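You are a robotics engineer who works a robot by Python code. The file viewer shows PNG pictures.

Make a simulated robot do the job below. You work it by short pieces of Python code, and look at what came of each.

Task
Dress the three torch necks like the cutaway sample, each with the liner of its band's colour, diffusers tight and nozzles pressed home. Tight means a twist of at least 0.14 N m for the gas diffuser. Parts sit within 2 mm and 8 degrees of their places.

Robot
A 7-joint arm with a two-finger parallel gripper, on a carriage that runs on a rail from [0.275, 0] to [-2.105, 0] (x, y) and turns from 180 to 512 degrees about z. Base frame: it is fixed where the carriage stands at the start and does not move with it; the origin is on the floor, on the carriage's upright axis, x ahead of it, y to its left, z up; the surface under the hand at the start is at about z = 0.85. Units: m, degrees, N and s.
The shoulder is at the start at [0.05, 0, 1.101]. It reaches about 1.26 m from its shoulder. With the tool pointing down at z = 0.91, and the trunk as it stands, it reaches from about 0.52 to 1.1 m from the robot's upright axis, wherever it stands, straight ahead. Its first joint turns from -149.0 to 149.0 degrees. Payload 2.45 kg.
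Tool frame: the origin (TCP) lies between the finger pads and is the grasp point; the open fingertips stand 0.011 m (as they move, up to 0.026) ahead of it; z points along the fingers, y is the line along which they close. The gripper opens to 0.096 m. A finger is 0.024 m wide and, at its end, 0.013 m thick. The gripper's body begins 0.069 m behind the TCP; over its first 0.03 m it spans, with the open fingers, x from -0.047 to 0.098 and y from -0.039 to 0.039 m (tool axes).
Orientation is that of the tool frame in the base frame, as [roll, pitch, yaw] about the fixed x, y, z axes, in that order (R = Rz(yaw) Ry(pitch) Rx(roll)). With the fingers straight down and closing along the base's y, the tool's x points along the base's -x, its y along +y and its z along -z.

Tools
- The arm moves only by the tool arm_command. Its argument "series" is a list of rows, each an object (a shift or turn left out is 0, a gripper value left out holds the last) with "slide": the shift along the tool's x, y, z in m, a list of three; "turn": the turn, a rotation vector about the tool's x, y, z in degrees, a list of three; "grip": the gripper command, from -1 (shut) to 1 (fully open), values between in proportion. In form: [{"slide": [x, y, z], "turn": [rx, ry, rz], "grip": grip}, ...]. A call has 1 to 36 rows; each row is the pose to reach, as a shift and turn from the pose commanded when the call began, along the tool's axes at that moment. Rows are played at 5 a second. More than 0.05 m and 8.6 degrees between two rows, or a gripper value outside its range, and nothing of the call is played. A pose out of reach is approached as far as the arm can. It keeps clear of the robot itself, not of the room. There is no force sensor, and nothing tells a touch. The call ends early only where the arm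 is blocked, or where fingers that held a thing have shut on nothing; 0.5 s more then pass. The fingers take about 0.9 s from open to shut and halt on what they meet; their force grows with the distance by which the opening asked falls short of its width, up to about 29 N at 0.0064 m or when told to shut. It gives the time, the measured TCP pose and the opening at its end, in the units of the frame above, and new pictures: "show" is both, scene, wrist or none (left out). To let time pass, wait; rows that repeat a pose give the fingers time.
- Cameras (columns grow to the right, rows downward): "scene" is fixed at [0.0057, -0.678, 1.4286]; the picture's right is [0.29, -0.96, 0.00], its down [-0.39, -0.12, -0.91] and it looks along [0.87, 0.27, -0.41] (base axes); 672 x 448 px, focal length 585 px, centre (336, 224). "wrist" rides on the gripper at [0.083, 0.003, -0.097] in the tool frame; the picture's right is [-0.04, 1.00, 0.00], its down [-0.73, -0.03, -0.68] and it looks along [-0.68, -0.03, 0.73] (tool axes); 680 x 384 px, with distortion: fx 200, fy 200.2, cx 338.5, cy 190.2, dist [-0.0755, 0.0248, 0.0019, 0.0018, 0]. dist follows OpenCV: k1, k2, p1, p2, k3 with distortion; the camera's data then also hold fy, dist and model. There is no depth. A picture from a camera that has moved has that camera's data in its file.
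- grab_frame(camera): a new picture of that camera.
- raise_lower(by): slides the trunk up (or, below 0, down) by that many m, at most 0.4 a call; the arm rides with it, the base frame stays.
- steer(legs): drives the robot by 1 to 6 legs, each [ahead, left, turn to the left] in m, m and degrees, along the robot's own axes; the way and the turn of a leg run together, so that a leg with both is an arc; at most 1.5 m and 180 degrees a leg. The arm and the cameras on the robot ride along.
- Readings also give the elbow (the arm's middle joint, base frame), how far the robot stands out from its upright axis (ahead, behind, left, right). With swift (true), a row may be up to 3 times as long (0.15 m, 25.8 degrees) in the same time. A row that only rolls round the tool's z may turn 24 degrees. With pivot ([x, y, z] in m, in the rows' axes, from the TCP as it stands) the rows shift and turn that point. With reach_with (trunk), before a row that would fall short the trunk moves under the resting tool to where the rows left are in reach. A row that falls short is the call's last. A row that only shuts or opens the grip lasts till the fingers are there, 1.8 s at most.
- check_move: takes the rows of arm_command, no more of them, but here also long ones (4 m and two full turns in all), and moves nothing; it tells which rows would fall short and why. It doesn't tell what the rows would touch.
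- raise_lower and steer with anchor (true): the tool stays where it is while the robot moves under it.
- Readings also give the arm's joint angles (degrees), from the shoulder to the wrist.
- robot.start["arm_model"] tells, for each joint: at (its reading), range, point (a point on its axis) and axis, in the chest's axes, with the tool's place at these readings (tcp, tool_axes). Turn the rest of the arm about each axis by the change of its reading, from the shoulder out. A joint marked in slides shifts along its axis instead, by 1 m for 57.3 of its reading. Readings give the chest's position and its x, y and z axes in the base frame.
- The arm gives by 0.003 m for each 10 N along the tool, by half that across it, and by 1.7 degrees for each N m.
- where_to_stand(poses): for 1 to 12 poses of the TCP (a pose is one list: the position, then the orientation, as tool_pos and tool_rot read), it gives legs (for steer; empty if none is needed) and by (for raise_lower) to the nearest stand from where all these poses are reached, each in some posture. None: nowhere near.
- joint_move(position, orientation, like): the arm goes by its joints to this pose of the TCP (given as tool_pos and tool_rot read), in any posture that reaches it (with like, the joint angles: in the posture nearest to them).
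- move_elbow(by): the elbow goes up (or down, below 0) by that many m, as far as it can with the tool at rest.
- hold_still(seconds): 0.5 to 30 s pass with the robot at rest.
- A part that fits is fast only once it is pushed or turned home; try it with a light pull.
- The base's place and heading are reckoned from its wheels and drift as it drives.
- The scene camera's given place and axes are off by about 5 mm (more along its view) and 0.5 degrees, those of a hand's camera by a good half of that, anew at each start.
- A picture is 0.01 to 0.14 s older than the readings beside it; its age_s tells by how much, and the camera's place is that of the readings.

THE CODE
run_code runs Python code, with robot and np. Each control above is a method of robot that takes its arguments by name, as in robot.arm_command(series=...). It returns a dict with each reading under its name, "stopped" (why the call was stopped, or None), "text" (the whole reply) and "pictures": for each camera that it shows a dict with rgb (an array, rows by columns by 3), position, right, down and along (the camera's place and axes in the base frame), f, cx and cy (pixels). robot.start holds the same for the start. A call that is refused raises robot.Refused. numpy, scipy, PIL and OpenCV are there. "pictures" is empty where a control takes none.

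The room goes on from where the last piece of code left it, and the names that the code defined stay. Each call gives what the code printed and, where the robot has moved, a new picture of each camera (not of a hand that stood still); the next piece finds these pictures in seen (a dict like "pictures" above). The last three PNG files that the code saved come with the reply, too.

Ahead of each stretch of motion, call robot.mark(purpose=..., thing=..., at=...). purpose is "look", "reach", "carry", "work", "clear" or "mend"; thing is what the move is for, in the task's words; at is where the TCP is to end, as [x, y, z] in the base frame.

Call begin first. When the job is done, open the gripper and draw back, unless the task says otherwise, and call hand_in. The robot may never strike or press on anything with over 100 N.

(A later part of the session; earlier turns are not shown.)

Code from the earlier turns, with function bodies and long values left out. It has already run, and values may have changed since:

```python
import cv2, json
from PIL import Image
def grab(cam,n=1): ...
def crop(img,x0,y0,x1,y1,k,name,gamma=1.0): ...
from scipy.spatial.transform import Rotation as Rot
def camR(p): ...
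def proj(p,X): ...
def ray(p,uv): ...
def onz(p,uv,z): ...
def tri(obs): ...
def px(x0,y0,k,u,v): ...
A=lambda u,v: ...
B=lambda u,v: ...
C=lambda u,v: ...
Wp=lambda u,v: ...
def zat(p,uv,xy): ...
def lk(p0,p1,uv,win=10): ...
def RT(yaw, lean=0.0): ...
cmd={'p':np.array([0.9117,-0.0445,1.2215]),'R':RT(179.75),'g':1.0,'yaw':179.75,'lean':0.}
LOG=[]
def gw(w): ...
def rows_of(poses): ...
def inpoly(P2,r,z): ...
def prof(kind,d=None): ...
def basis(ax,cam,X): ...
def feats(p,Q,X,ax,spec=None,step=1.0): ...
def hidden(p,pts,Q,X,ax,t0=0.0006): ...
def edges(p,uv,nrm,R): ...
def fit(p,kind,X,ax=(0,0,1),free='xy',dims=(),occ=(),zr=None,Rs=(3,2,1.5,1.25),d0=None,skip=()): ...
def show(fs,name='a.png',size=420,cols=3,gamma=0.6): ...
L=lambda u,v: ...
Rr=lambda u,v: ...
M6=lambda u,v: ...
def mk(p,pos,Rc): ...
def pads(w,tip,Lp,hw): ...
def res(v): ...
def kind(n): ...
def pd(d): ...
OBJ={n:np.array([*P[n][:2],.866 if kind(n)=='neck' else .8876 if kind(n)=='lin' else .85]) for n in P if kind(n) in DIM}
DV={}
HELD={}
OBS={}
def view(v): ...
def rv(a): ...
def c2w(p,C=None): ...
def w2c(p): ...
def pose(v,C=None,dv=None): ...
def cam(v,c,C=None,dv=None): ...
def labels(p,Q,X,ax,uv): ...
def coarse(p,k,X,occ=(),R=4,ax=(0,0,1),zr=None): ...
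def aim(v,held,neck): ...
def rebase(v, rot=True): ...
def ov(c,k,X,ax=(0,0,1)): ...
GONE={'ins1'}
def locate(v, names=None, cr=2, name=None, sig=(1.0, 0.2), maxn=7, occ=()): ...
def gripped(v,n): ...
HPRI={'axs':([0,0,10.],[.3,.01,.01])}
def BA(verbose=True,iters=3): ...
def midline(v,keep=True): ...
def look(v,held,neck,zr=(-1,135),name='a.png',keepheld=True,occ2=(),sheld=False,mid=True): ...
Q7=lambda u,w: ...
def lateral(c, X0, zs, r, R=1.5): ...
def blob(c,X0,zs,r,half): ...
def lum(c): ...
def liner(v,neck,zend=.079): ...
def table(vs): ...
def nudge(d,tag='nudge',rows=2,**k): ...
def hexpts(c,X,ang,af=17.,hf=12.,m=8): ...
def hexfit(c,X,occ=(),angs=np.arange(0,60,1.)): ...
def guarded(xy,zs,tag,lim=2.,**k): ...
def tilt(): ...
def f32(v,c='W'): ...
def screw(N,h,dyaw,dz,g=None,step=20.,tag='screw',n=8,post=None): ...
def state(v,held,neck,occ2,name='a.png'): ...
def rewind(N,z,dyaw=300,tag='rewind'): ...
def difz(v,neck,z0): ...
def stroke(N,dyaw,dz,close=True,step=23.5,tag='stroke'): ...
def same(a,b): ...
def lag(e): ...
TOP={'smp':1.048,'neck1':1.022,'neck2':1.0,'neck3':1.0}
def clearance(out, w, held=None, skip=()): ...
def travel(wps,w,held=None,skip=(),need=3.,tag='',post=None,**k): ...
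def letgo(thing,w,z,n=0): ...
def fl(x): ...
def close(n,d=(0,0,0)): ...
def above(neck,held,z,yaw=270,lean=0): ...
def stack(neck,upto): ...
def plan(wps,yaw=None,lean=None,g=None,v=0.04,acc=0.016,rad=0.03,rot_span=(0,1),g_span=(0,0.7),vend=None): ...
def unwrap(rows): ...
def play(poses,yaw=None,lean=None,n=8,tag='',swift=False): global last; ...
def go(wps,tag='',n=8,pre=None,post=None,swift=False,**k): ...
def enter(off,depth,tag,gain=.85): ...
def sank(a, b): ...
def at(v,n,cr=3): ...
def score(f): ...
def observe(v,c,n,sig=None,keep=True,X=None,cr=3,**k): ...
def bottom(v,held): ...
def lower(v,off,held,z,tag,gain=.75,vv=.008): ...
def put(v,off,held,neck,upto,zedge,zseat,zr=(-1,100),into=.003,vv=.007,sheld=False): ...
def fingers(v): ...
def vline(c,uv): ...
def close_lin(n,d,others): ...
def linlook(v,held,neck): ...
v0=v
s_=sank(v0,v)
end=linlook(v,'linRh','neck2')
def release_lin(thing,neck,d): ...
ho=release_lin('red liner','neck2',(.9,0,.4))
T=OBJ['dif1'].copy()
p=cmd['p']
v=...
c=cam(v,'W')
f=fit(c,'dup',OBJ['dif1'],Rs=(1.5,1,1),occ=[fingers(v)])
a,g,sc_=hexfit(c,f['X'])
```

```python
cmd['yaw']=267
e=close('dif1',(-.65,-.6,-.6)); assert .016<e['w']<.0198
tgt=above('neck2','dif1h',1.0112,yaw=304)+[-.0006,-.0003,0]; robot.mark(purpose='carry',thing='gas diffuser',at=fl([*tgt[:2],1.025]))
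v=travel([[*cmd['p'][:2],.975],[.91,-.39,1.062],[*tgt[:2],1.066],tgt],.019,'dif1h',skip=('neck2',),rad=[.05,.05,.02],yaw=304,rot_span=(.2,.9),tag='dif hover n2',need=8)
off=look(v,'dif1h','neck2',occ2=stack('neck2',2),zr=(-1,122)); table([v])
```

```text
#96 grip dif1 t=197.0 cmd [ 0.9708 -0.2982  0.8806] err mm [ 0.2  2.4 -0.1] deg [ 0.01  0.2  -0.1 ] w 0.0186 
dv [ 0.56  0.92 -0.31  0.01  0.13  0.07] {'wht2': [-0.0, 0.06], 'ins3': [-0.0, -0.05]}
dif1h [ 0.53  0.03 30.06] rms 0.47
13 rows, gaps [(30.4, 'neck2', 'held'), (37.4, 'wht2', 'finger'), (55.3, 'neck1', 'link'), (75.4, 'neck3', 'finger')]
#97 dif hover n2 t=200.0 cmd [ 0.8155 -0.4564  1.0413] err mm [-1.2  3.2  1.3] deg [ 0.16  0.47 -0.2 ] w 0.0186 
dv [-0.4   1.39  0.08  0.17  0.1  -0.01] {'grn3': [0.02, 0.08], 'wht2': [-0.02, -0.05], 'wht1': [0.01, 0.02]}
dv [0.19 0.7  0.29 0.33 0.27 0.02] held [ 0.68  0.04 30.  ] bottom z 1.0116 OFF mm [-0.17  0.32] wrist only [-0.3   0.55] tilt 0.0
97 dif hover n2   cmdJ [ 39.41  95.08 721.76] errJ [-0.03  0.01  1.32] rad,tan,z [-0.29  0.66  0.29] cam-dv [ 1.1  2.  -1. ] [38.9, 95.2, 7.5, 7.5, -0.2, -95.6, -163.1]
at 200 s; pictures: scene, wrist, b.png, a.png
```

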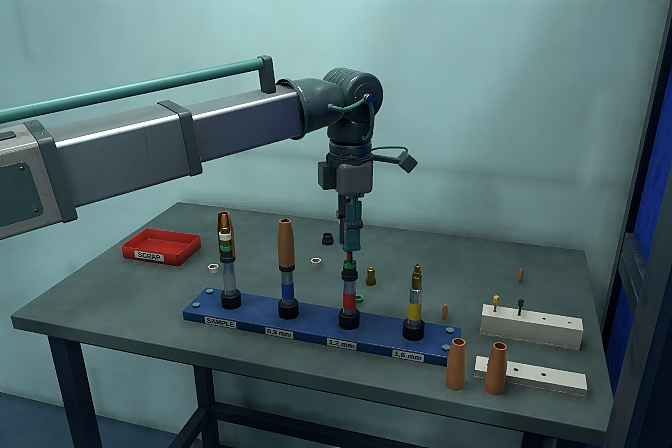

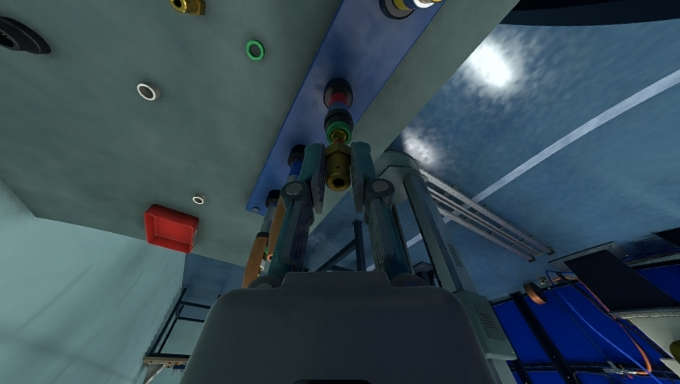

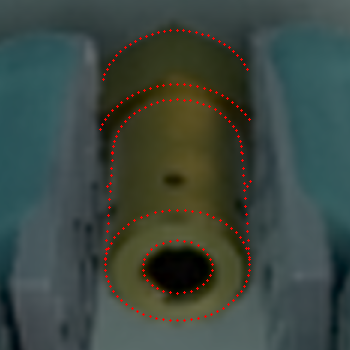

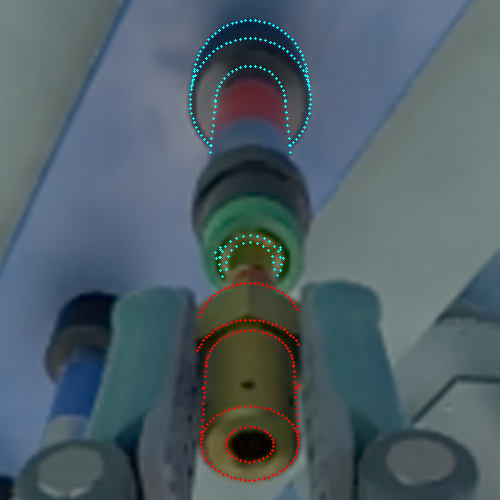

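```python
cmd['R']=rv([.1,.17,0])@cmd['R']
v,off,ok=put(v,off-[-.0005,0],'dif1h','neck2',2,1.0082,None,zr=(-1,112),into=.0045); print(ok)
if ok:
    v0=v; v=lower(v,off,'dif1h',.9938,'dif on thread',gain=.7,vv=.005); print(sank(v0,v))
    off=look(v,'dif1h','neck2',occ2=stack('neck2',2),zr=(-1,112),keepheld=False); table([v])
```

```text
#98 enter t=201.2 cmd [ 0.8152 -0.4567  1.0334] err mm [1.  2.5 1.5] deg [-0.25 -0.17 -0.1 ] w 0.0186 
  load 0.0
  sank 8.5 of 7.9
dv [ 0.4   0.04  0.66 -0.1  -0.19 -0.02] {'grn3': [0.03, 0.04], 'wht2': [-0.05, 0.1], 'wht1': [0.05, -0.1]}
dv [ 0.63 -0.74  0.87  0.06 -0.08 -0.  ] held [ 0.67  0.04 29.99] bottom z 1.0043 OFF mm [ 0.15 -1.51] wrist only [ 0.01 -1.38] tilt 0.0
True
#99 dif on thread t=202.3 cmd [ 0.8151 -0.4556  1.0233] err mm [0.6 0.7 1.6] deg [-0.39 -0.14 -0.1 ] w 0.0186 
[ 9.4  9.5 10. ]
dv [ 0.81 -0.92  0.67 -0.15 -0.26  0.01] {'grn3': [0.0, -0.02], 'wht2': [-0.02, 0.11], 'wht1': [0.03, -0.08]}
dv [ 1.12 -1.64  0.99  0.   -0.12  0.02] held [ 0.66  0.03 29.97] bottom z 0.9944 OFF mm [ 0.56 -1.38] wrist only [ 0.5 -1.3] tilt -1.2
99 dif on thread  cmdJ [ 39.38  93.66 719.6 ] errJ [0.07 0.07 1.61] rad,tan,z [ 1.91 -0.56  0.99] cam-dv [-0.7  3.1  1.4] [39.0, 93.8, 7.4, 7.4, -0.2, -93.5, -163.1]
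at 202 s; pictures: scene, wrist, a.png
```

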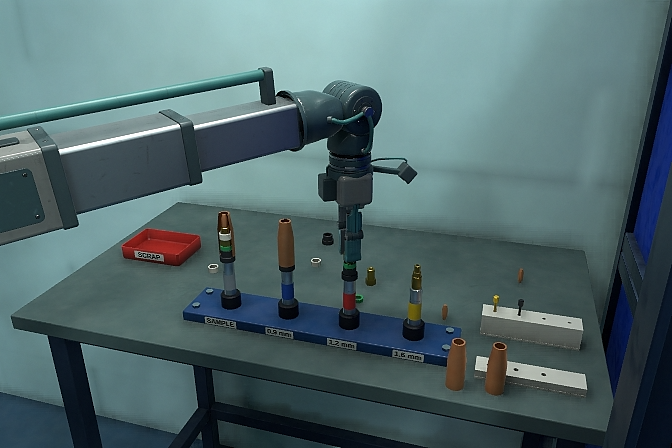

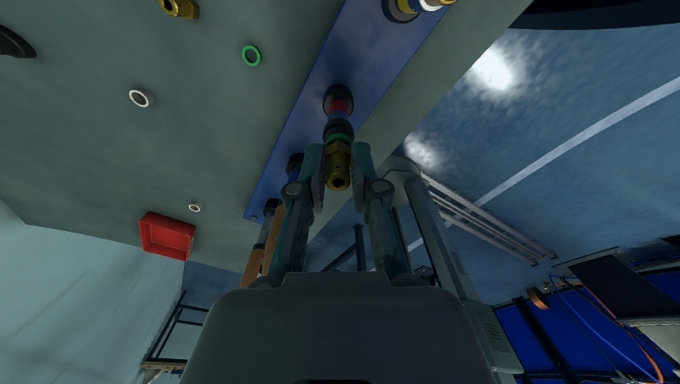

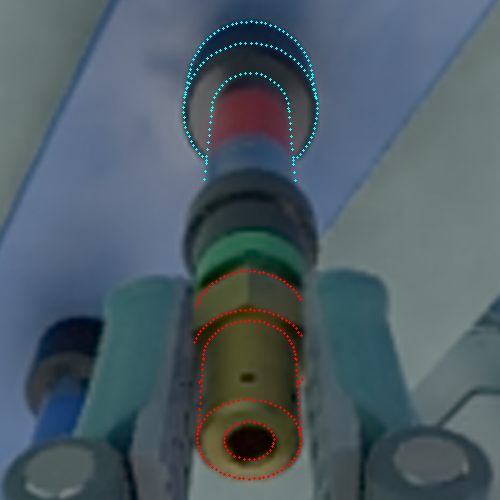

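```python
for k in [k for k in OBS if k[0]==99]: OBS.pop(k)
N=OBJ['neck2'].copy(); Nc=N+[-.0003,0,0]
robot.mark(purpose='work',thing='gas diffuser',at=fl([*N[:2],1.02]))
e=screw(Nc,(-.0006,0),-329,-.0008,step=23.5); print(tilt(),lag(e))
e=rewind(Nc,1.0243); v=len(LOG)-1; z1,a=difz(v,'neck2',.9937)
e=stroke(N,-300,-.0012)
Nc=N-.5*np.r_[DV[v][:2]+[.3,0],0]/1e3
e=rewind(Nc,1.0232); v=len(LOG)-1; z2,a=difz(v,'neck2',.9925)
```

```text
#100 screw t=205.7 cmd [ 0.8163 -0.4567  1.0225] err mm [-1.1  1.   1.8] deg [-0.1   0.27  0.1 ] w 0.0186 
1.0 0.4000000000000057
#101 rewind t=209.3 cmd [ 0.8158 -0.4564  1.0243] err mm [-0.6  1.2  1.4] deg [-0.31  0.07  0.1 ] w 0.0297 
dv [ 0.58 -0.38  0.29 -0.15 -0.09  0.1 ] {'grn3': [-0.05, 0.0], 'dif2': [0.04, 0.27], 'wht2': [0.13, -0.14], 'ins3': [-0.06, 0.03]}
dif z 0.9933 dx -0.43 hex 10.0 pads 5 dv [ 0.26 -0.    0.01 -0.28 -0.2   0.1 ]
#102 stroke t=213.1 cmd [ 0.8158 -0.4564  1.0231] err mm [-0.7  2.1  0. ] deg [-0.09  0.04 -0.1 ] w 0.0185 
  tilt -0.8 chest yaw -0.0044 j [39.0, 93.7, 7.4, 7.4, -0.1, -93.6, 165.8] roll lag 0.2
#103 rewind t=216.6 cmd [ 0.8158 -0.4564  1.0232] err mm [-0.7  2.   0.4] deg [-0.19 -0.12 -0.1 ] w 0.0297 
dv [ 0.63 -0.17  0.69 -0.07 -0.17 -0.04] {'grn3': [-0.03, -0.02], 'dif2': [0.03, 0.3], 'wht2': [0.09, -0.09], 'ins3': [-0.06, 0.03]}
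dif z 0.9920 dx -0.26 hex 56.0 pads 5 dv [ 0.36  0.01  0.48 -0.15 -0.25 -0.03]
at 217 s; pictures: scene, wrist, b.png
```

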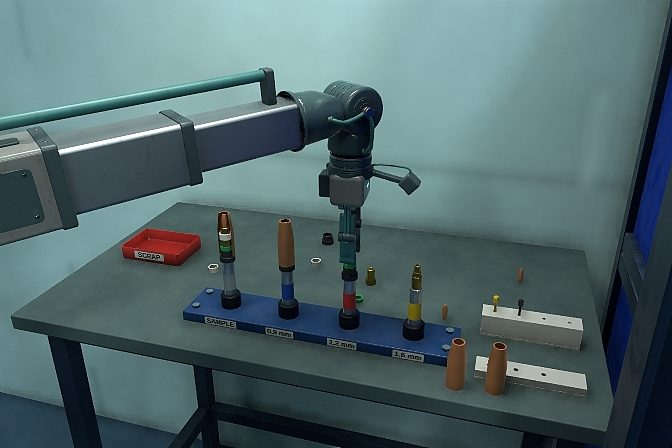

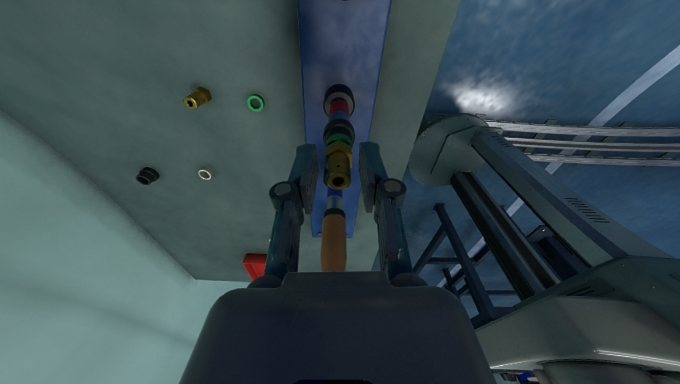

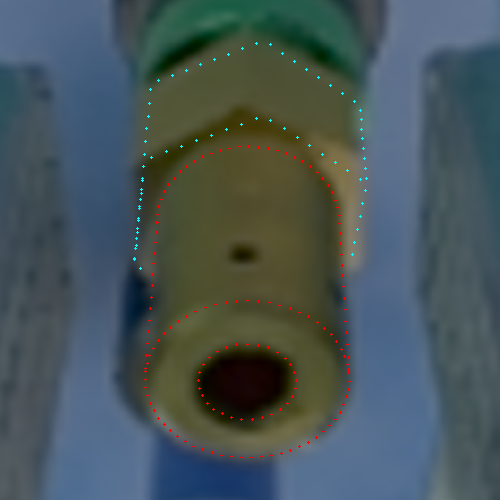

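```python
e=stroke(N,-300,-.0012)
assert e['w']<.0192 and lag(e)<.6
e=rewind(Nc,1.0221); v=len(LOG)-1; z3,a=difz(v,'neck2',.9908)
e=stroke(N,-300,-.0012)
print(lag(e),e['w'])
if e['w']<.0192 and lag(e)<.6:
    e=rewind(Nc,1.021); v=len(LOG)-1; z4,a=difz(v,'neck2',.9897)
```

```text
#104 stroke t=220.4 cmd [ 0.8158 -0.4564  1.022 ] err mm [0.4 1.6 2. ] deg [-0.13 -0.05  0.1 ] w 0.0185 
  tilt 0.0 chest yaw -0.0043 j [39.0, 93.7, 7.4, 7.4, -0.1, -93.6, 165.7] roll lag 0.3
#105 rewind t=224.2 cmd [ 0.8158 -0.4564  1.0221] err mm [-2.4  1.7  1.9] deg [-0.31  0.07  0.1 ] w 0.0294 
dv [-0.28 -0.16  0.11 -0.1  -0.03  0.22] {'grn3': [-0.01, -0.08], 'dif2': [0.01, 0.32], 'wht2': [0.04, -0.14], 'ins3': [-0.01, 0.05]}
dif z 0.9903 dx -0.25 hex 54.0 pads 5 dv [-0.68 -0.26  0.36 -0.15 -0.06  0.23]
#106 stroke t=228.0 cmd [ 0.8158 -0.4564  1.0209] err mm [-0.7  1.9  1.8] deg [-0.05  0.13 -0.4 ] w 0.0184 
  tilt 0.0 chest yaw -0.0043 j [39.0, 93.6, 7.4, 7.4, -0.1, -93.7, 166.0] roll lag 0.0
0.0 0.0184
#107 rewind t=231.8 cmd [ 0.8158 -0.4564  1.021 ] err mm [-1.2  1.8  1.6] deg [-0.3  -0.03  0.  ] w 0.0297 
dv [ 0.08 -0.27  0.52 -0.05 -0.11 -0.03] {'grn3': [-0.0, -0.11], 'dif2': [0.02, 0.35], 'wht2': [0.03, -0.03], 'ins3': [-0.02, 0.01]}
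dif z 0.9896 dx -0.27 hex 10.0 pads 5 dv [-0.26 -0.19  0.49 -0.13 -0.18 -0.02]
at 232 s; pictures: scene, wrist, b.png
```

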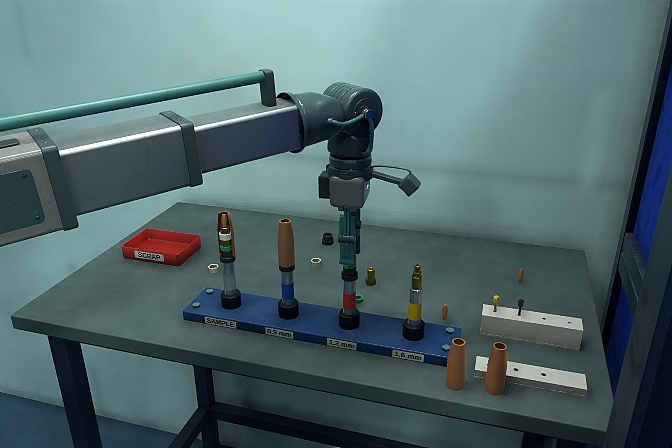

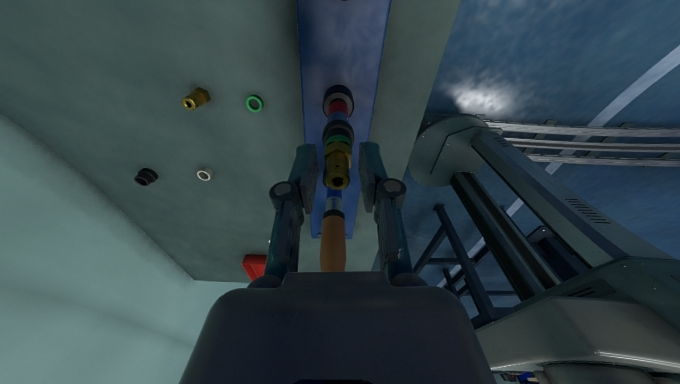

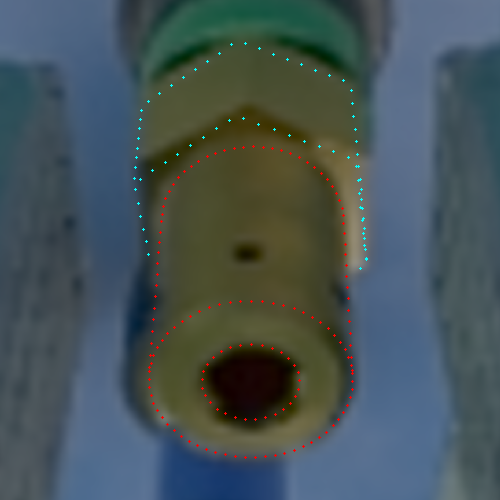

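```python
e=stroke(N,-135,-.0005); w0=e['w']
while e['w']<min(.0191,w0+.0004) and lag(e)<.62 and cmd['yaw']>0: e=stroke(N,-26,-.0001,close=False,step=15)
v=len(LOG)-1; print(cmd['yaw'])
Image.fromarray(np.hstack([crop(LOG[i]['W']['rgb'],318,105,358,195,8,None,0.6) for i in(v-2,v-1,v)])).save('a.png')
```

```text
#108 stroke t=234.2 cmd [ 0.8158 -0.4564  1.0205] err mm [-0.9  1.4  0.3] deg [-0.01  0.14 -0.2 ] w 0.0186 
  tilt 0.0 chest yaw -0.0042 j [39.0, 93.5, 7.4, 7.4, -0.1, -93.6, 1.0] roll lag 0.0
#109 stroke t=235.1 cmd [ 0.8158 -0.4564  1.0204] err mm [-0.8  1.5  0.3] deg [ 0.14  0.17 -0.2 ] w 0.0186 
  tilt 1.2 chest yaw -0.0042 j [39.0, 93.5, 7.4, 7.4, -0.1, -93.7, 26.9] roll lag 0.1
#110 stroke t=236.0 cmd [ 0.8158 -0.4564  1.0203] err mm [-0.7  1.5  0.3] deg [0.01 0.2  0.  ] w 0.0186 
  tilt 3.4 chest yaw -0.0043 j [39.0, 93.5, 7.4, 7.4, -0.1, -93.7, 52.9] roll lag 0.1
#111 stroke t=236.9 cmd [ 0.8158 -0.4564  1.0202] err mm [-0.6  1.4  0.3] deg [-0.04  0.14 -0.  ] w 0.0186 
  tilt 2.6 chest yaw -0.0043 j [39.0, 93.5, 7.4, 7.4, -0.1, -93.6, 78.8] roll lag 0.2
#112 stroke t=237.9 cmd [ 0.8158 -0.4564  1.0201] err mm [-0.6  1.3  0.4] deg [-0.2  0.1  0.4] w 0.0189 
  tilt 1.4 chest yaw -0.0044 j [39.0, 93.5, 7.4, 7.4, -0.2, -93.5, 104.3] roll lag 0.7
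36
at 238 s; pictures: scene, wrist, a.png
```

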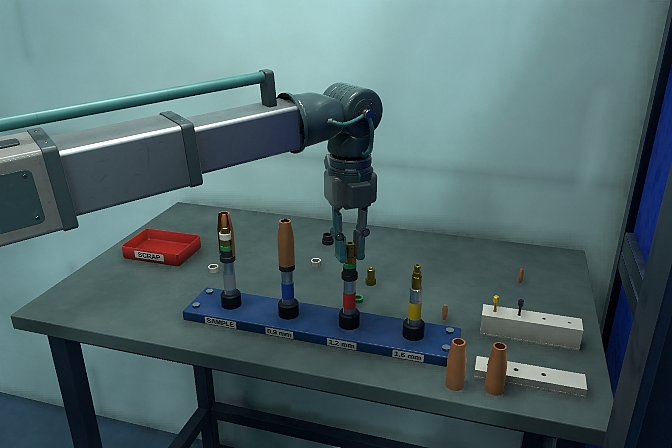

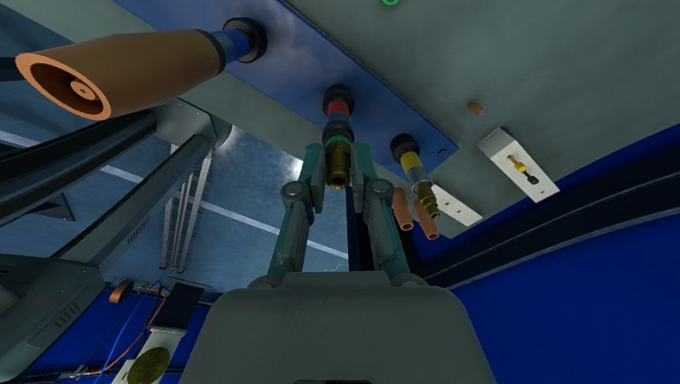

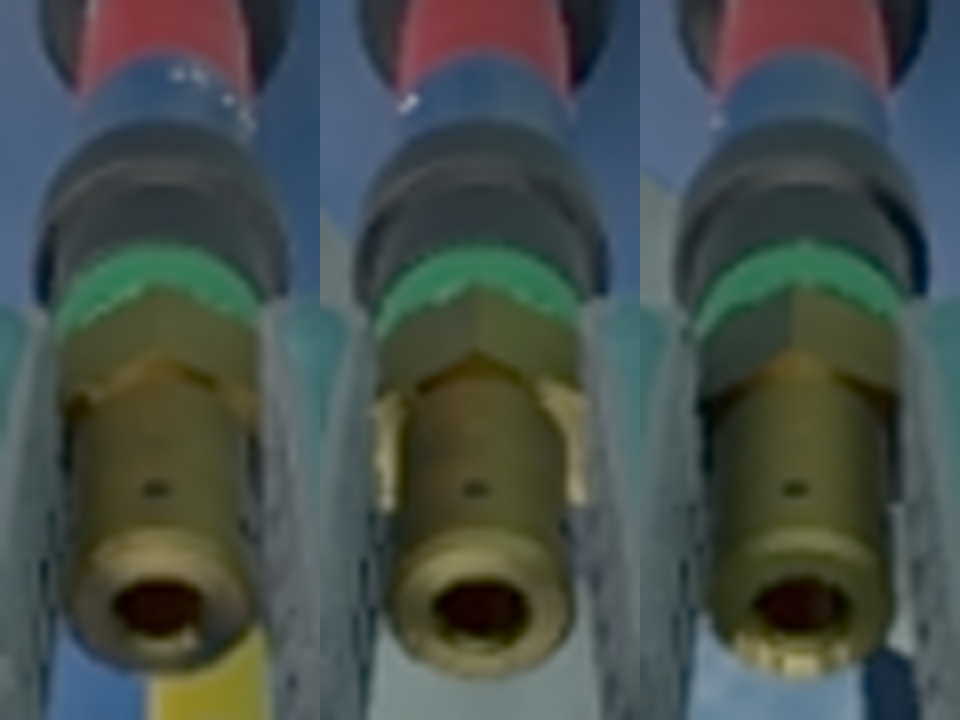

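```python
e=stroke(N,-6,0,close=False,step=6); v=len(LOG)-1
Image.fromarray(np.hstack([crop(LOG[i]['W']['rgb'],318,105,358,195,6,None,0.6) for i in(v-2,v-1,v)])).save('a.png')
```

```text
#113 stroke t=238.6 cmd [ 0.8158 -0.4564  1.0201] err mm [-0.6  1.3  0.3] deg [-0.1   0.17  0.4 ] w 0.0189 
  tilt 2.0 chest yaw -0.0042 j [39.0, 93.5, 7.4, 7.4, -0.2, -93.6, 110.3] roll lag 0.7
at 239 s; pictures: scene, wrist, a.png
```

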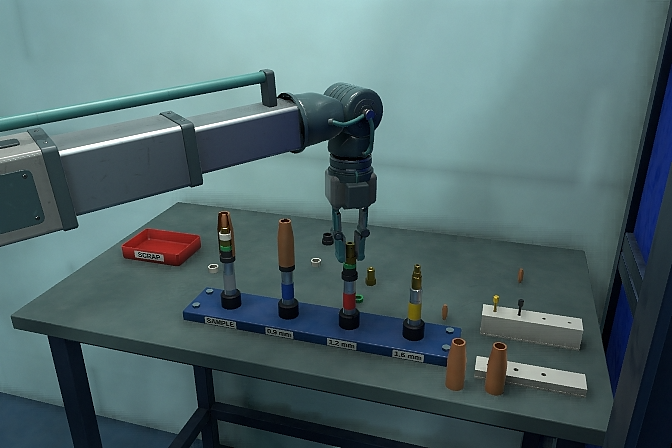

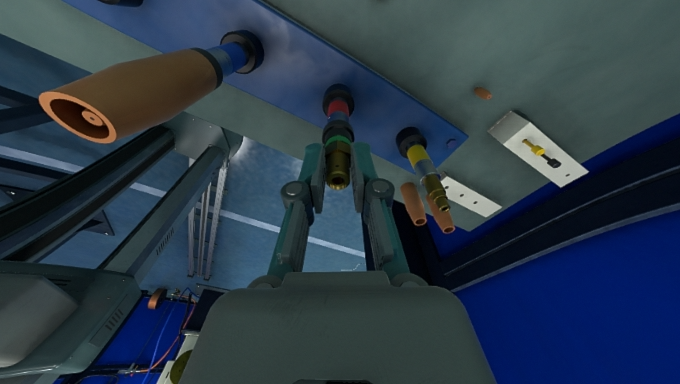

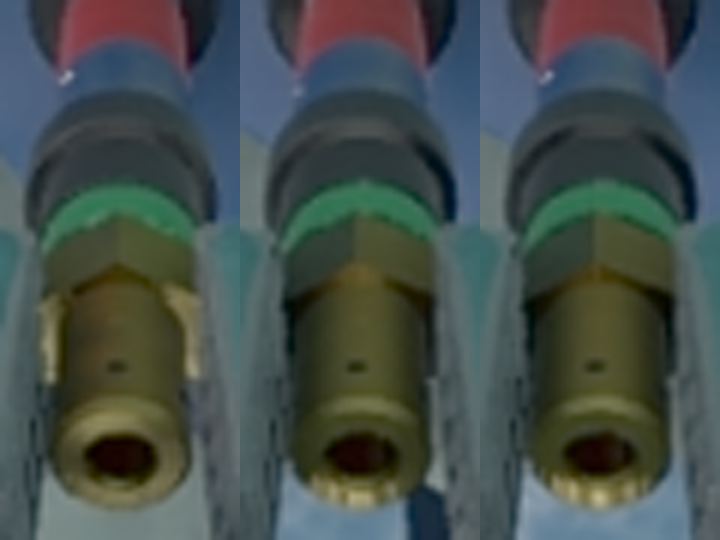

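```python
e=letgo('gas diffuser',.036,1.07,n=8); v=len(LOG)-1
def yawshift(a,b):
    g0=f32(a)['rgb'].mean(2); g1=f32(b)['rgb'].mean(2); g1*=g0.mean()/g1.mean(); g0=np.clip(g0*1.5,0,255).astype(np.uint8); g1=np.clip(g1*1.5,0,255).astype(np.uint8)
    m=np.zeros_like(g0); m[200:,:170]=255; m[200:,510:]=255; m[215:280,170:235]=255
    q=cv2.goodFeaturesToTrack(g0,60,.02,6,mask=m); q1,st,_=cv2.calcOpticalFlowPyrLK(g0,g1,q,None,winSize=(15,15),maxLevel=1); c=cam(a,'W')
    return np.round(Rot.align_vectors(ray(c,q[st==1]),ray(c,q1[st==1]))[0].as_rotvec(degrees=True),2)
print('spring-back',yawshift(v-1,v),lag(e))
def twist(v):
    g=f32(v)['rgb'].mean(2); a=g[163:170,333:342]; w=np.clip(np.median(a)-a-3,0,None); return round(float((w.sum(0)*np.arange(333,342)).sum()/w.sum()),2)
print([twist(i) for i in(44,45,46,47)],[twist(i) for i in(109,110,111,112,113)])
```

```text
#114 let go t=239.3 cmd [ 0.8158 -0.4564  1.0201] err mm [0.3 0.4 2.1] deg [-0.1   0.17 -0.  ] w 0.0356 
spring-back [-0.03  0.01 -0.53] 0.19999999999998863
[337.17, 337.1, 335.35, 335.17] [337.02, 336.88, 335.32, 335.47, 335.69]
at 239 s; pictures: scene, wrist
```

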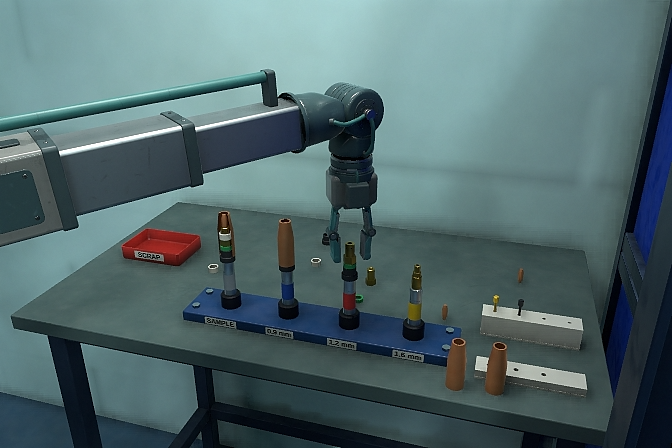

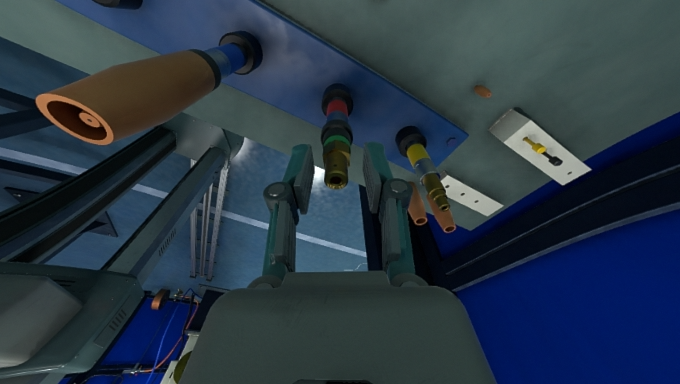

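```python
TOP['neck2']=1.022
T=OBJ['wht1'].copy(); robot.mark(purpose='reach',thing='white ring',at=fl([*T[:2],.8805])); p=cmd['p']
v=travel([[*p[:2],1.078],[.90,-.39,1.07],[*T[:2],.965],[*T[:2],.8805]],.036,skip=('neck2','wht1'),rad=[.025,.05,.055],yaw=90,rot_span=(.1,.85),tag='pre wht1',need=8)
d=at(v,'wht1')
e=close('wht1',(d[0]*.8,d[1]*.8,0) if np.hypot(*d[:2])>1.2 else (0,0,0)); assert .018<e['w']<.023
tgt=above('neck2','wht1h',1.024,yaw=90)-[.0006,0,0]; robot.mark(purpose='carry',thing='white ring',at=fl([*tgt[:2],1.032]))
v=travel([[*cmd['p'][:2],.965],[.90,-.39,1.072],[*tgt[:2],1.08],tgt],.021,'wht1h',skip=('neck2',),rad=[.055,.05,.02],tag='wht hover n2',need=6)
off=look(v,'wht1h','neck2',occ2=stack('neck2',3),zr=(-1,100)); table([v])
crop(LOG[v]['W']['rgb'],308,95,368,185,7,'c.png',0.6);
```

```text
18 rows, gaps [(20.2, 'neck2', 'finger'), (37.7, 'neck1', 'finger'), (49.4, 'wht1', 'finger'), (57.5, 'smp', 'link')]
#115 pre wht1 t=243.3 cmd [ 0.9528 -0.1266  0.8805] err mm [ 0.3 -0.5 -0.5] deg [-0.2  0.1 -0. ] w 0.0356 
dv [ 0.84 -0.54  0.33 -0.01 -0.01 -0.  ] {'wht1': [0.01, 0.02]}
part in tool [ 0.68 -0.77 30.58] world [ -0.79   0.65 -30.58]
#116 grip wht1 t=244.1 cmd [ 0.9528 -0.1266  0.8805] err mm [ 0.4 -0.5 -0.7] deg [-0.2  0.1 -0. ] w 0.0205 
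Traceback (most recent call last):
  File "code96", line 6, in <module>
    e=close('wht1',(d[0]*.8,d[1]*.8,0) if np.hypot(*d[:2])>1.2 else (0,0,0)); assert .018<e['w']<.023
  File "code59", line 6, in close
    f=gripped(v,n); show([f],'b.png',size=350); return e
  File "code24", line 6, in gripped
    GONE.add(n); locate(v); tp,R=pose(v); h=n+'h'; HELD[h]=R.T@(OBJ[n]-tp); HELD[h][1]=0; GRIPV[h]=v
                 ~~~~~~^^^
  File "code23", line 22, in locate
    print('dv',np.round(DV[v],2),{n:np.round(Rz[(v,'W',n)],2).tolist() for n in cand})
                        ~~^^^
KeyError: 116
at 244 s; pictures: scene, wrist, a.png
```

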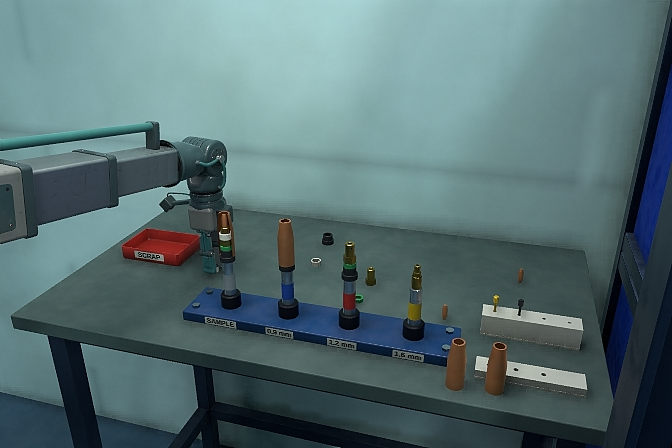

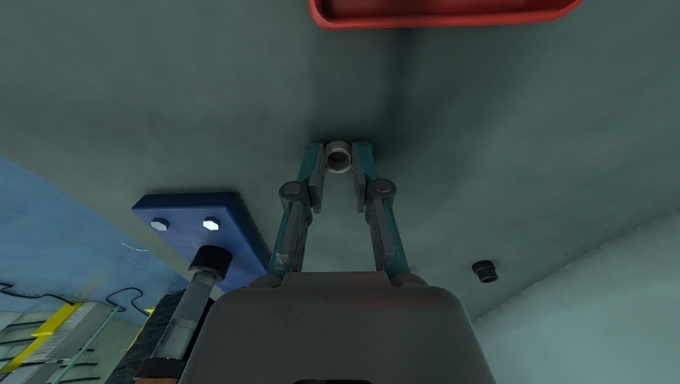

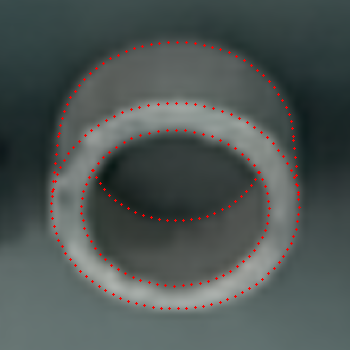

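```python
def fingers(v):
    p,R=pose(v); w=view(v).get('w',.096); tip=.0265 if w<.05 else .011
    def o(c,pts):
        a=(pts-p)@R; b=(c['position']-p)@R; d=b-a; d/=np.linalg.norm(d,axis=1,keepdims=True); h=np.zeros(len(a),bool)
        m=.0006 if 'dist' in c else .002
        bx=[([-.012-m,w/2-m,-.02],[.012+m,w/2+.013+m,tip+m]),([-.012-m,-w/2-.013-m,-.02],[.012+m,-w/2+m,tip+m]),([-.016,w/2,-.035],[.016,w/2+.021,-.015]),([-.016,-w/2-.021,-.035],[.016,-w/2,-.015]),([-.013,w/2,-.07],[.013,max(.032,w/2+.014),-.03]),([-.013,-max(.032,w/2+.014),-.07],[.013,-w/2,-.03])]
        if 'dist' in c:
            uv=proj(c,pts); h|=(uv[:,1]>284)&(np.abs(uv[:,0]-337)<122+(uv[:,1]-284)*.42); h|=(uv[:,1]>269)&(np.abs(uv[:,0]-337)<95)
        else: bx+=[([-.047,-.039,-.2],[.032,.039,-.067])]
        for lo,hi in bx:
            t0=(np.array(lo)-a)/d; t1=(np.array(hi)-a)/d; tn=np.minimum(t0,t1).max(1); tf=np.maximum(t0,t1).min(1); h|=(tf>np.maximum(tn,0))
        return h
    return o
_locate=locate
def locate(v,*a,**k):
    DV.setdefault(v,np.zeros(6)); return _locate(v,*a,**k)
GONE.discard('wht1'); d=at(115,'wht1'); f=gripped(116,'wht1')
def bysize(v,h): f=observe(v,'W',h,cr=0,free='xyz',keep=False); tp,R=pose(v); return np.round(R.T@(f['X']-tp)*1e3,2)
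print(bysize(50,'wht3h'),bysize(51,'wht3h'),HELD['wht3h']*1e3,bysize(116,'wht1h'))
tgt=above('neck2','wht1h',1.024,yaw=90)-[.0006,0,0]; robot.mark(purpose='carry',thing='white ring',at=fl([*tgt[:2],1.032]))
v=travel([[*cmd['p'][:2],.965],[.90,-.39,1.072],[*tgt[:2],1.08],tgt],.021,'wht1h',skip=('neck2',),rad=[.055,.05,.02],tag='wht hover n2',need=6)
off=look(v,'wht1h','neck2',occ2=stack('neck2',3),zr=(-1,100)); table([v]); print(bysize(v,'wht1h'))
crop(LOG[v]['W']['rgb'],308,95,368,185,7,'c.png',0.6);
```

```text
dv [ 0.84 -0.62  0.21 -0.   -0.01 -0.05] {'wht1': [0.01, 0.01], 'ins3': [-0.0, -0.0]}
part in tool [ 0.75 -0.77 30.46] world [ -0.79   0.73 -30.46]
dv [ 0.06 -0.03  0.18 -0.02 -0.02  0.  ] {'ins3': [-0.0, 0.01]}
wht1h [ 0.58 -0.06 30.42] rms 0.31
[-0.44  0.01 30.06] [-0.65 -0.06 30.25] [-0.745  -0.0291 30.474 ] [ 1.42 -0.03 29.12]
17 rows, gaps [(20.7, 'neck2', 'held'), (44.7, 'neck1', 'finger'), (62.8, 'tray', 'link'), (64.1, 'smp', 'link')]
#117 wht hover n2 t=248.0 cmd [ 0.8158 -0.4571  1.0544] err mm [0.4 1.5 1.6] deg [-0.2  0.1 -0. ] w 0.0205 
dv [ 0.59 -0.33  0.4  -0.04 -0.11  0.03] {'grn3': [-0.02, 0.04], 'dif2': [0.03, 0.04], 'tip3': [-0.0, -0.08]}
dv [ 0.74  0.04 -0.15 -0.15 -0.13 -0.01] held [ 0.58 -0.02 30.45] bottom z 1.0238 OFF mm [ 0.6  -0.22] wrist only [ 0.69 -0.01] tilt 0.0
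117 wht hover n2   cmdJ [ 39.43  96.11 723.77] errJ [-0.05 -0.01 -0.23] rad,tan,z [ 0.55  0.5  -0.15] cam-dv [ 1.1  3.3 -0.5] [39.0, 96.2, 7.5, 7.5, -0.2, -96.1, 50.8]
[ 1.4   0.02 29.22]
at 248 s; pictures: scene, wrist, a.png, c.png
```

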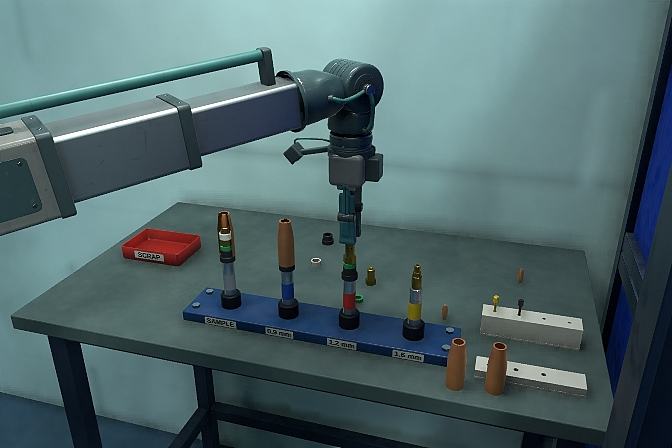

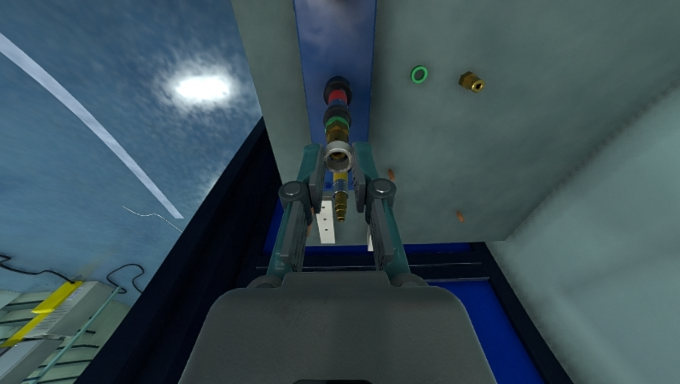

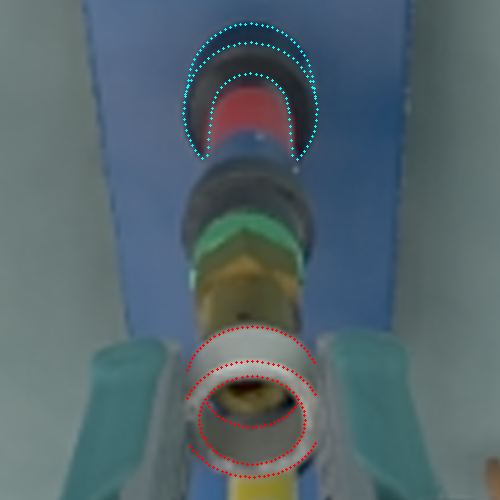

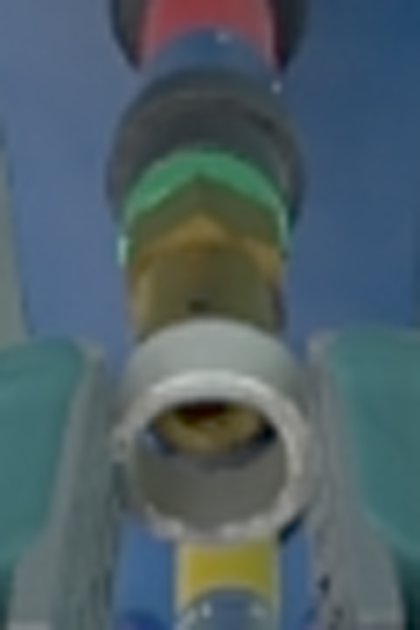

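```python
HPRI['wht1h']=([1.25,0,29.5],[.3,.2,.45]); off=look(v,'wht1h','neck2',occ2=stack('neck2',3),zr=(-1,100))
v,off,ok=put(v,off,'wht1h','neck2',3,1.0212,1.0012,into=.0035); print(ok)
```

```text
dv [ 0.74  0.02 -0.15 -0.15 -0.14 -0.01] {'grn3': [-0.05, 0.01], 'dif2': [0.03, 0.07], 'tip3': [0.01, -0.19]}
dv [ 0.75 -0.   -0.15 -0.14 -0.13 -0.01] held [ 1.11 -0.02 29.54] bottom z 1.0247 OFF mm [0.6  0.29] wrist only [0.67 0.43] tilt 0.0
#118 enter t=249.1 cmd [ 0.8153 -0.4574  1.0474] err mm [-0.7  2.   1.9] deg [-0.2  0.1 -0. ] w 0.0205 
  load 0.0
  sank 7.1 of 7.0
dv [ 0.07 -0.17  0.52 -0.07 -0.09 -0.01] {'grn3': [-0.01, -0.02], 'dif2': [0.03, 0.08], 'tip3': [-0.01, 0.2]}
dv [ 0.37 -0.05  0.11 -0.13 -0.07 -0.03] held [ 1.11 -0.02 29.54] bottom z 1.0180 OFF mm [-0.31 -0.01] wrist only [-0.24  0.02] tilt 0.0
#119 seat t=250.4 cmd [ 0.8155 -0.4573  1.0294] err mm [0.6 1.9 3.1] deg [-0.2  0.1 -0. ] w 0.0205 
dv [ 0.14 -0.24  0.63 -0.08 -0.11 -0.06] {'grn3': [-0.01, -0.02], 'dif2': [0.01, 0.1], 'tip3': [-0.01, 0.25]}
dv [-0.04 -0.19  0.75 -0.08 -0.13 -0.05] held [ 1.11 -0.02 29.54] bottom z 1.0006 OFF mm [-0.55 -0.13] wrist only [-0.54  0.04] tilt 2.2
True
at 250 s; pictures: scene, wrist, a.png
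```

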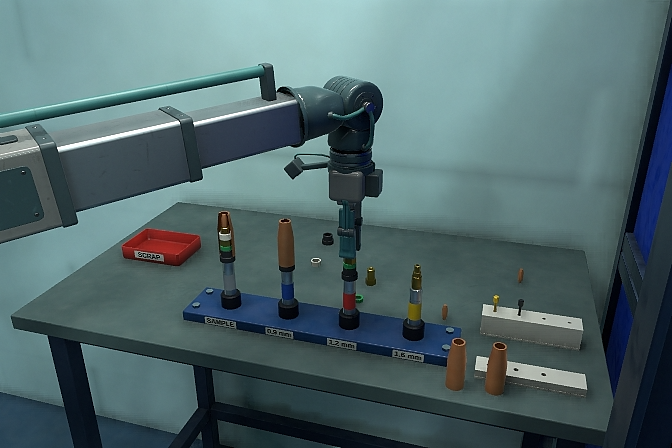

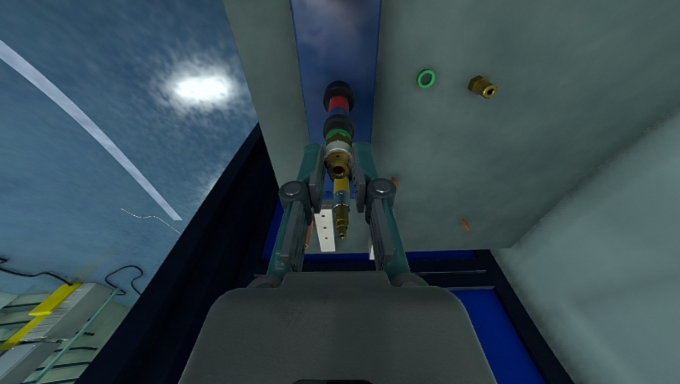

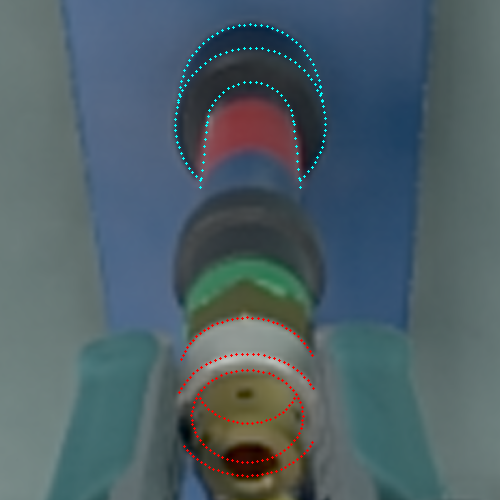

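```python
letgo('white ring',.031,1.07)
T=OBJ['tip2'].copy(); robot.mark(purpose='reach',thing='contact tip',at=fl([*T[:2],.887])); p=cmd['p']
v=travel([[*p[:2],1.08],[.90,-.55,1.06],[*T[:2],.98],[*T[:2],.887]],.031,skip=('neck2','tip2'),rad=[.025,.04,.05],g=gw(.022),g_span=(.4,1),tag='pre tip2',need=8)
d=at(v,'tip2')
```

```text
#120 let go t=251.2 cmd [ 0.8155 -0.4573  1.0294] err mm [-1.7  1.4  2.3] deg [-0.2  0.1 -0. ] w 0.0307 
14 rows, gaps [(16.4, 'neck2', 'finger'), (17.5, 'plate', 'finger'), (37.3, 'neck3', 'body'), (47.2, 'block', 'link')]
#121 pre tip2 t=254.4 cmd [ 0.908  -0.6067  0.887 ] err mm [0.6 0.7 1.3] deg [-0.2  0.1 -0. ] w 0.0217 
dv [ 2.35  0.16  0.62 -0.04  0.01 -0.09] {'tip2': [0.03, 0.09], 'noz3': [-0.01, 0.02], 'tip3': [0.0, -0.04]}
part in tool [-0.02 -2.38 37.55] world [ -2.41  -0.07 -37.55]
at 254 s; pictures: scene, wrist, a.png
```

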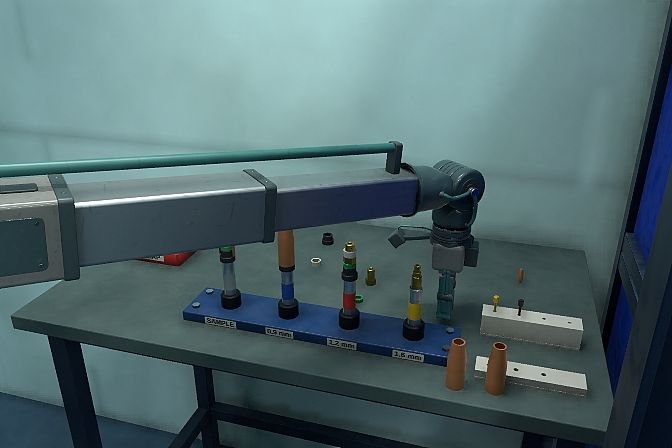

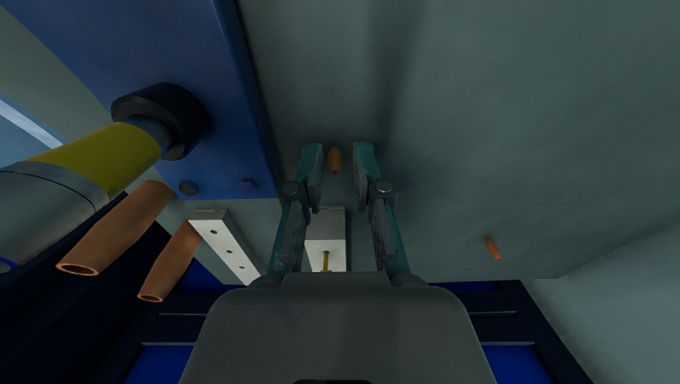

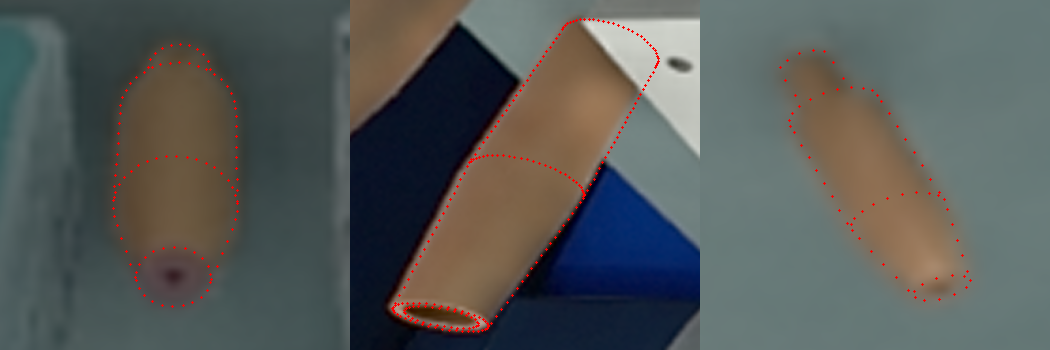

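```python
observe(v,'W','noz2',cr=2,sig=(.15,.4))
e=nudge([-1.9,0,0],rows=1,tag='centre'); v=len(LOG)-1; d=at(v,'tip2')
assert abs(d[0])<1.1
e=close('tip2'); assert .007<e['w']<.012
cmd['p']=cmd['p']+[.0005,0,0]; cmd['R']=rv([-.1,-.05,0])@cmd['R']
tgt=above('neck2','tip2h',1.024,yaw=90)-[.0005,-.0002,0]; robot.mark(purpose='carry',thing='contact tip',at=fl([*tgt[:2],1.052]))
v=travel([[*cmd['p'][:2],.98],[.89,-.55,1.075],[*tgt[:2],1.085],tgt],.0105,'tip2h',skip=('neck2',),rad=[.05,.04,.02],tag='tip hover n2',acc=.013)
off=look(v,'tip2h','neck2',occ2=stack('neck2',4),zr=(-1,100)); table([v])
def both(v,neck,z,k=8,name='c.png'):
    u,w_=proj(cam(v,'S'),[*OBJ[neck][:2],z]).astype(int); Image.fromarray(np.hstack([crop(LOG[v]['W']['rgb'],313,105,363,190,k,None,0.6),crop(LOG[v]['S']['rgb'],u-25,w_-42,u+25,w_+43,k,None,0.7)])).save(name)
both(v,'neck2',1.02)
```

```text
#122 centre t=255.0 cmd [ 0.9061 -0.6067  0.887 ] err mm [1.2 0.9 0.8] deg [-0.2  0.1 -0. ] w 0.0217 
dv [ 1.95 -0.26  0.81 -0.02 -0.02 -0.12] {'tip2': [0.03, 0.45], 'noz3': [-0.01, 0.0], 'tip3': [0.01, -0.09]}
part in tool [ 0.64 -0.18 37.78] world [ -0.2    0.6  -37.78]
#123 grip tip2 t=255.8 cmd [ 0.9061 -0.6067  0.887 ] err mm [0.9 0.8 0.8] deg [-0.2  0.1 -0. ] w 0.0098 
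dv [ 0.57 -0.32  0.58 -0.04 -0.04  0.08] {'noz3': [0.0, 0.0], 'tip3': [0.0, 0.18]}
tip2h [ 0.97  0.04 37.58] rms 0.43
14 rows, gaps [(18.0, 'neck2', 'held'), (26.4, 'plate', 'finger'), (35.9, 'neck3', 'body'), (47.5, 'block', 'link')]
#124 tip hover n2 t=259.0 cmd [ 0.8157 -0.4573  1.0616] err mm [-1.3  0.1  2.3] deg [-0.2  0.1 -0. ] w 0.0098 
dv [ 0.29 -1.12  0.54 -0.17 -0.11 -0.03] {'grn3': [-0.01, -0.01], 'dif2': [-0.01, 0.12], 'tip3': [0.01, 0.06]}
dv [ 0.12 -0.91  0.8  -0.21 -0.12 -0.02] held [ 0.99  0.03 37.59] bottom z 1.0248 OFF mm [-0.   -1.04] wrist only [-0.03 -1.06] tilt 0.0
124 tip hover n2   cmdJ [ 39.45  96.67 724.56] errJ [ 0.02  0.06 -0.08] rad,tan,z [ 0.67 -0.63  0.8 ] cam-dv [1.4 2.4 0.7] [39.1, 96.8, 7.6, 7.6, -0.2, -96.8, 50.7]
at 259 s; pictures: scene, wrist, b.png, a.png, c.png
```

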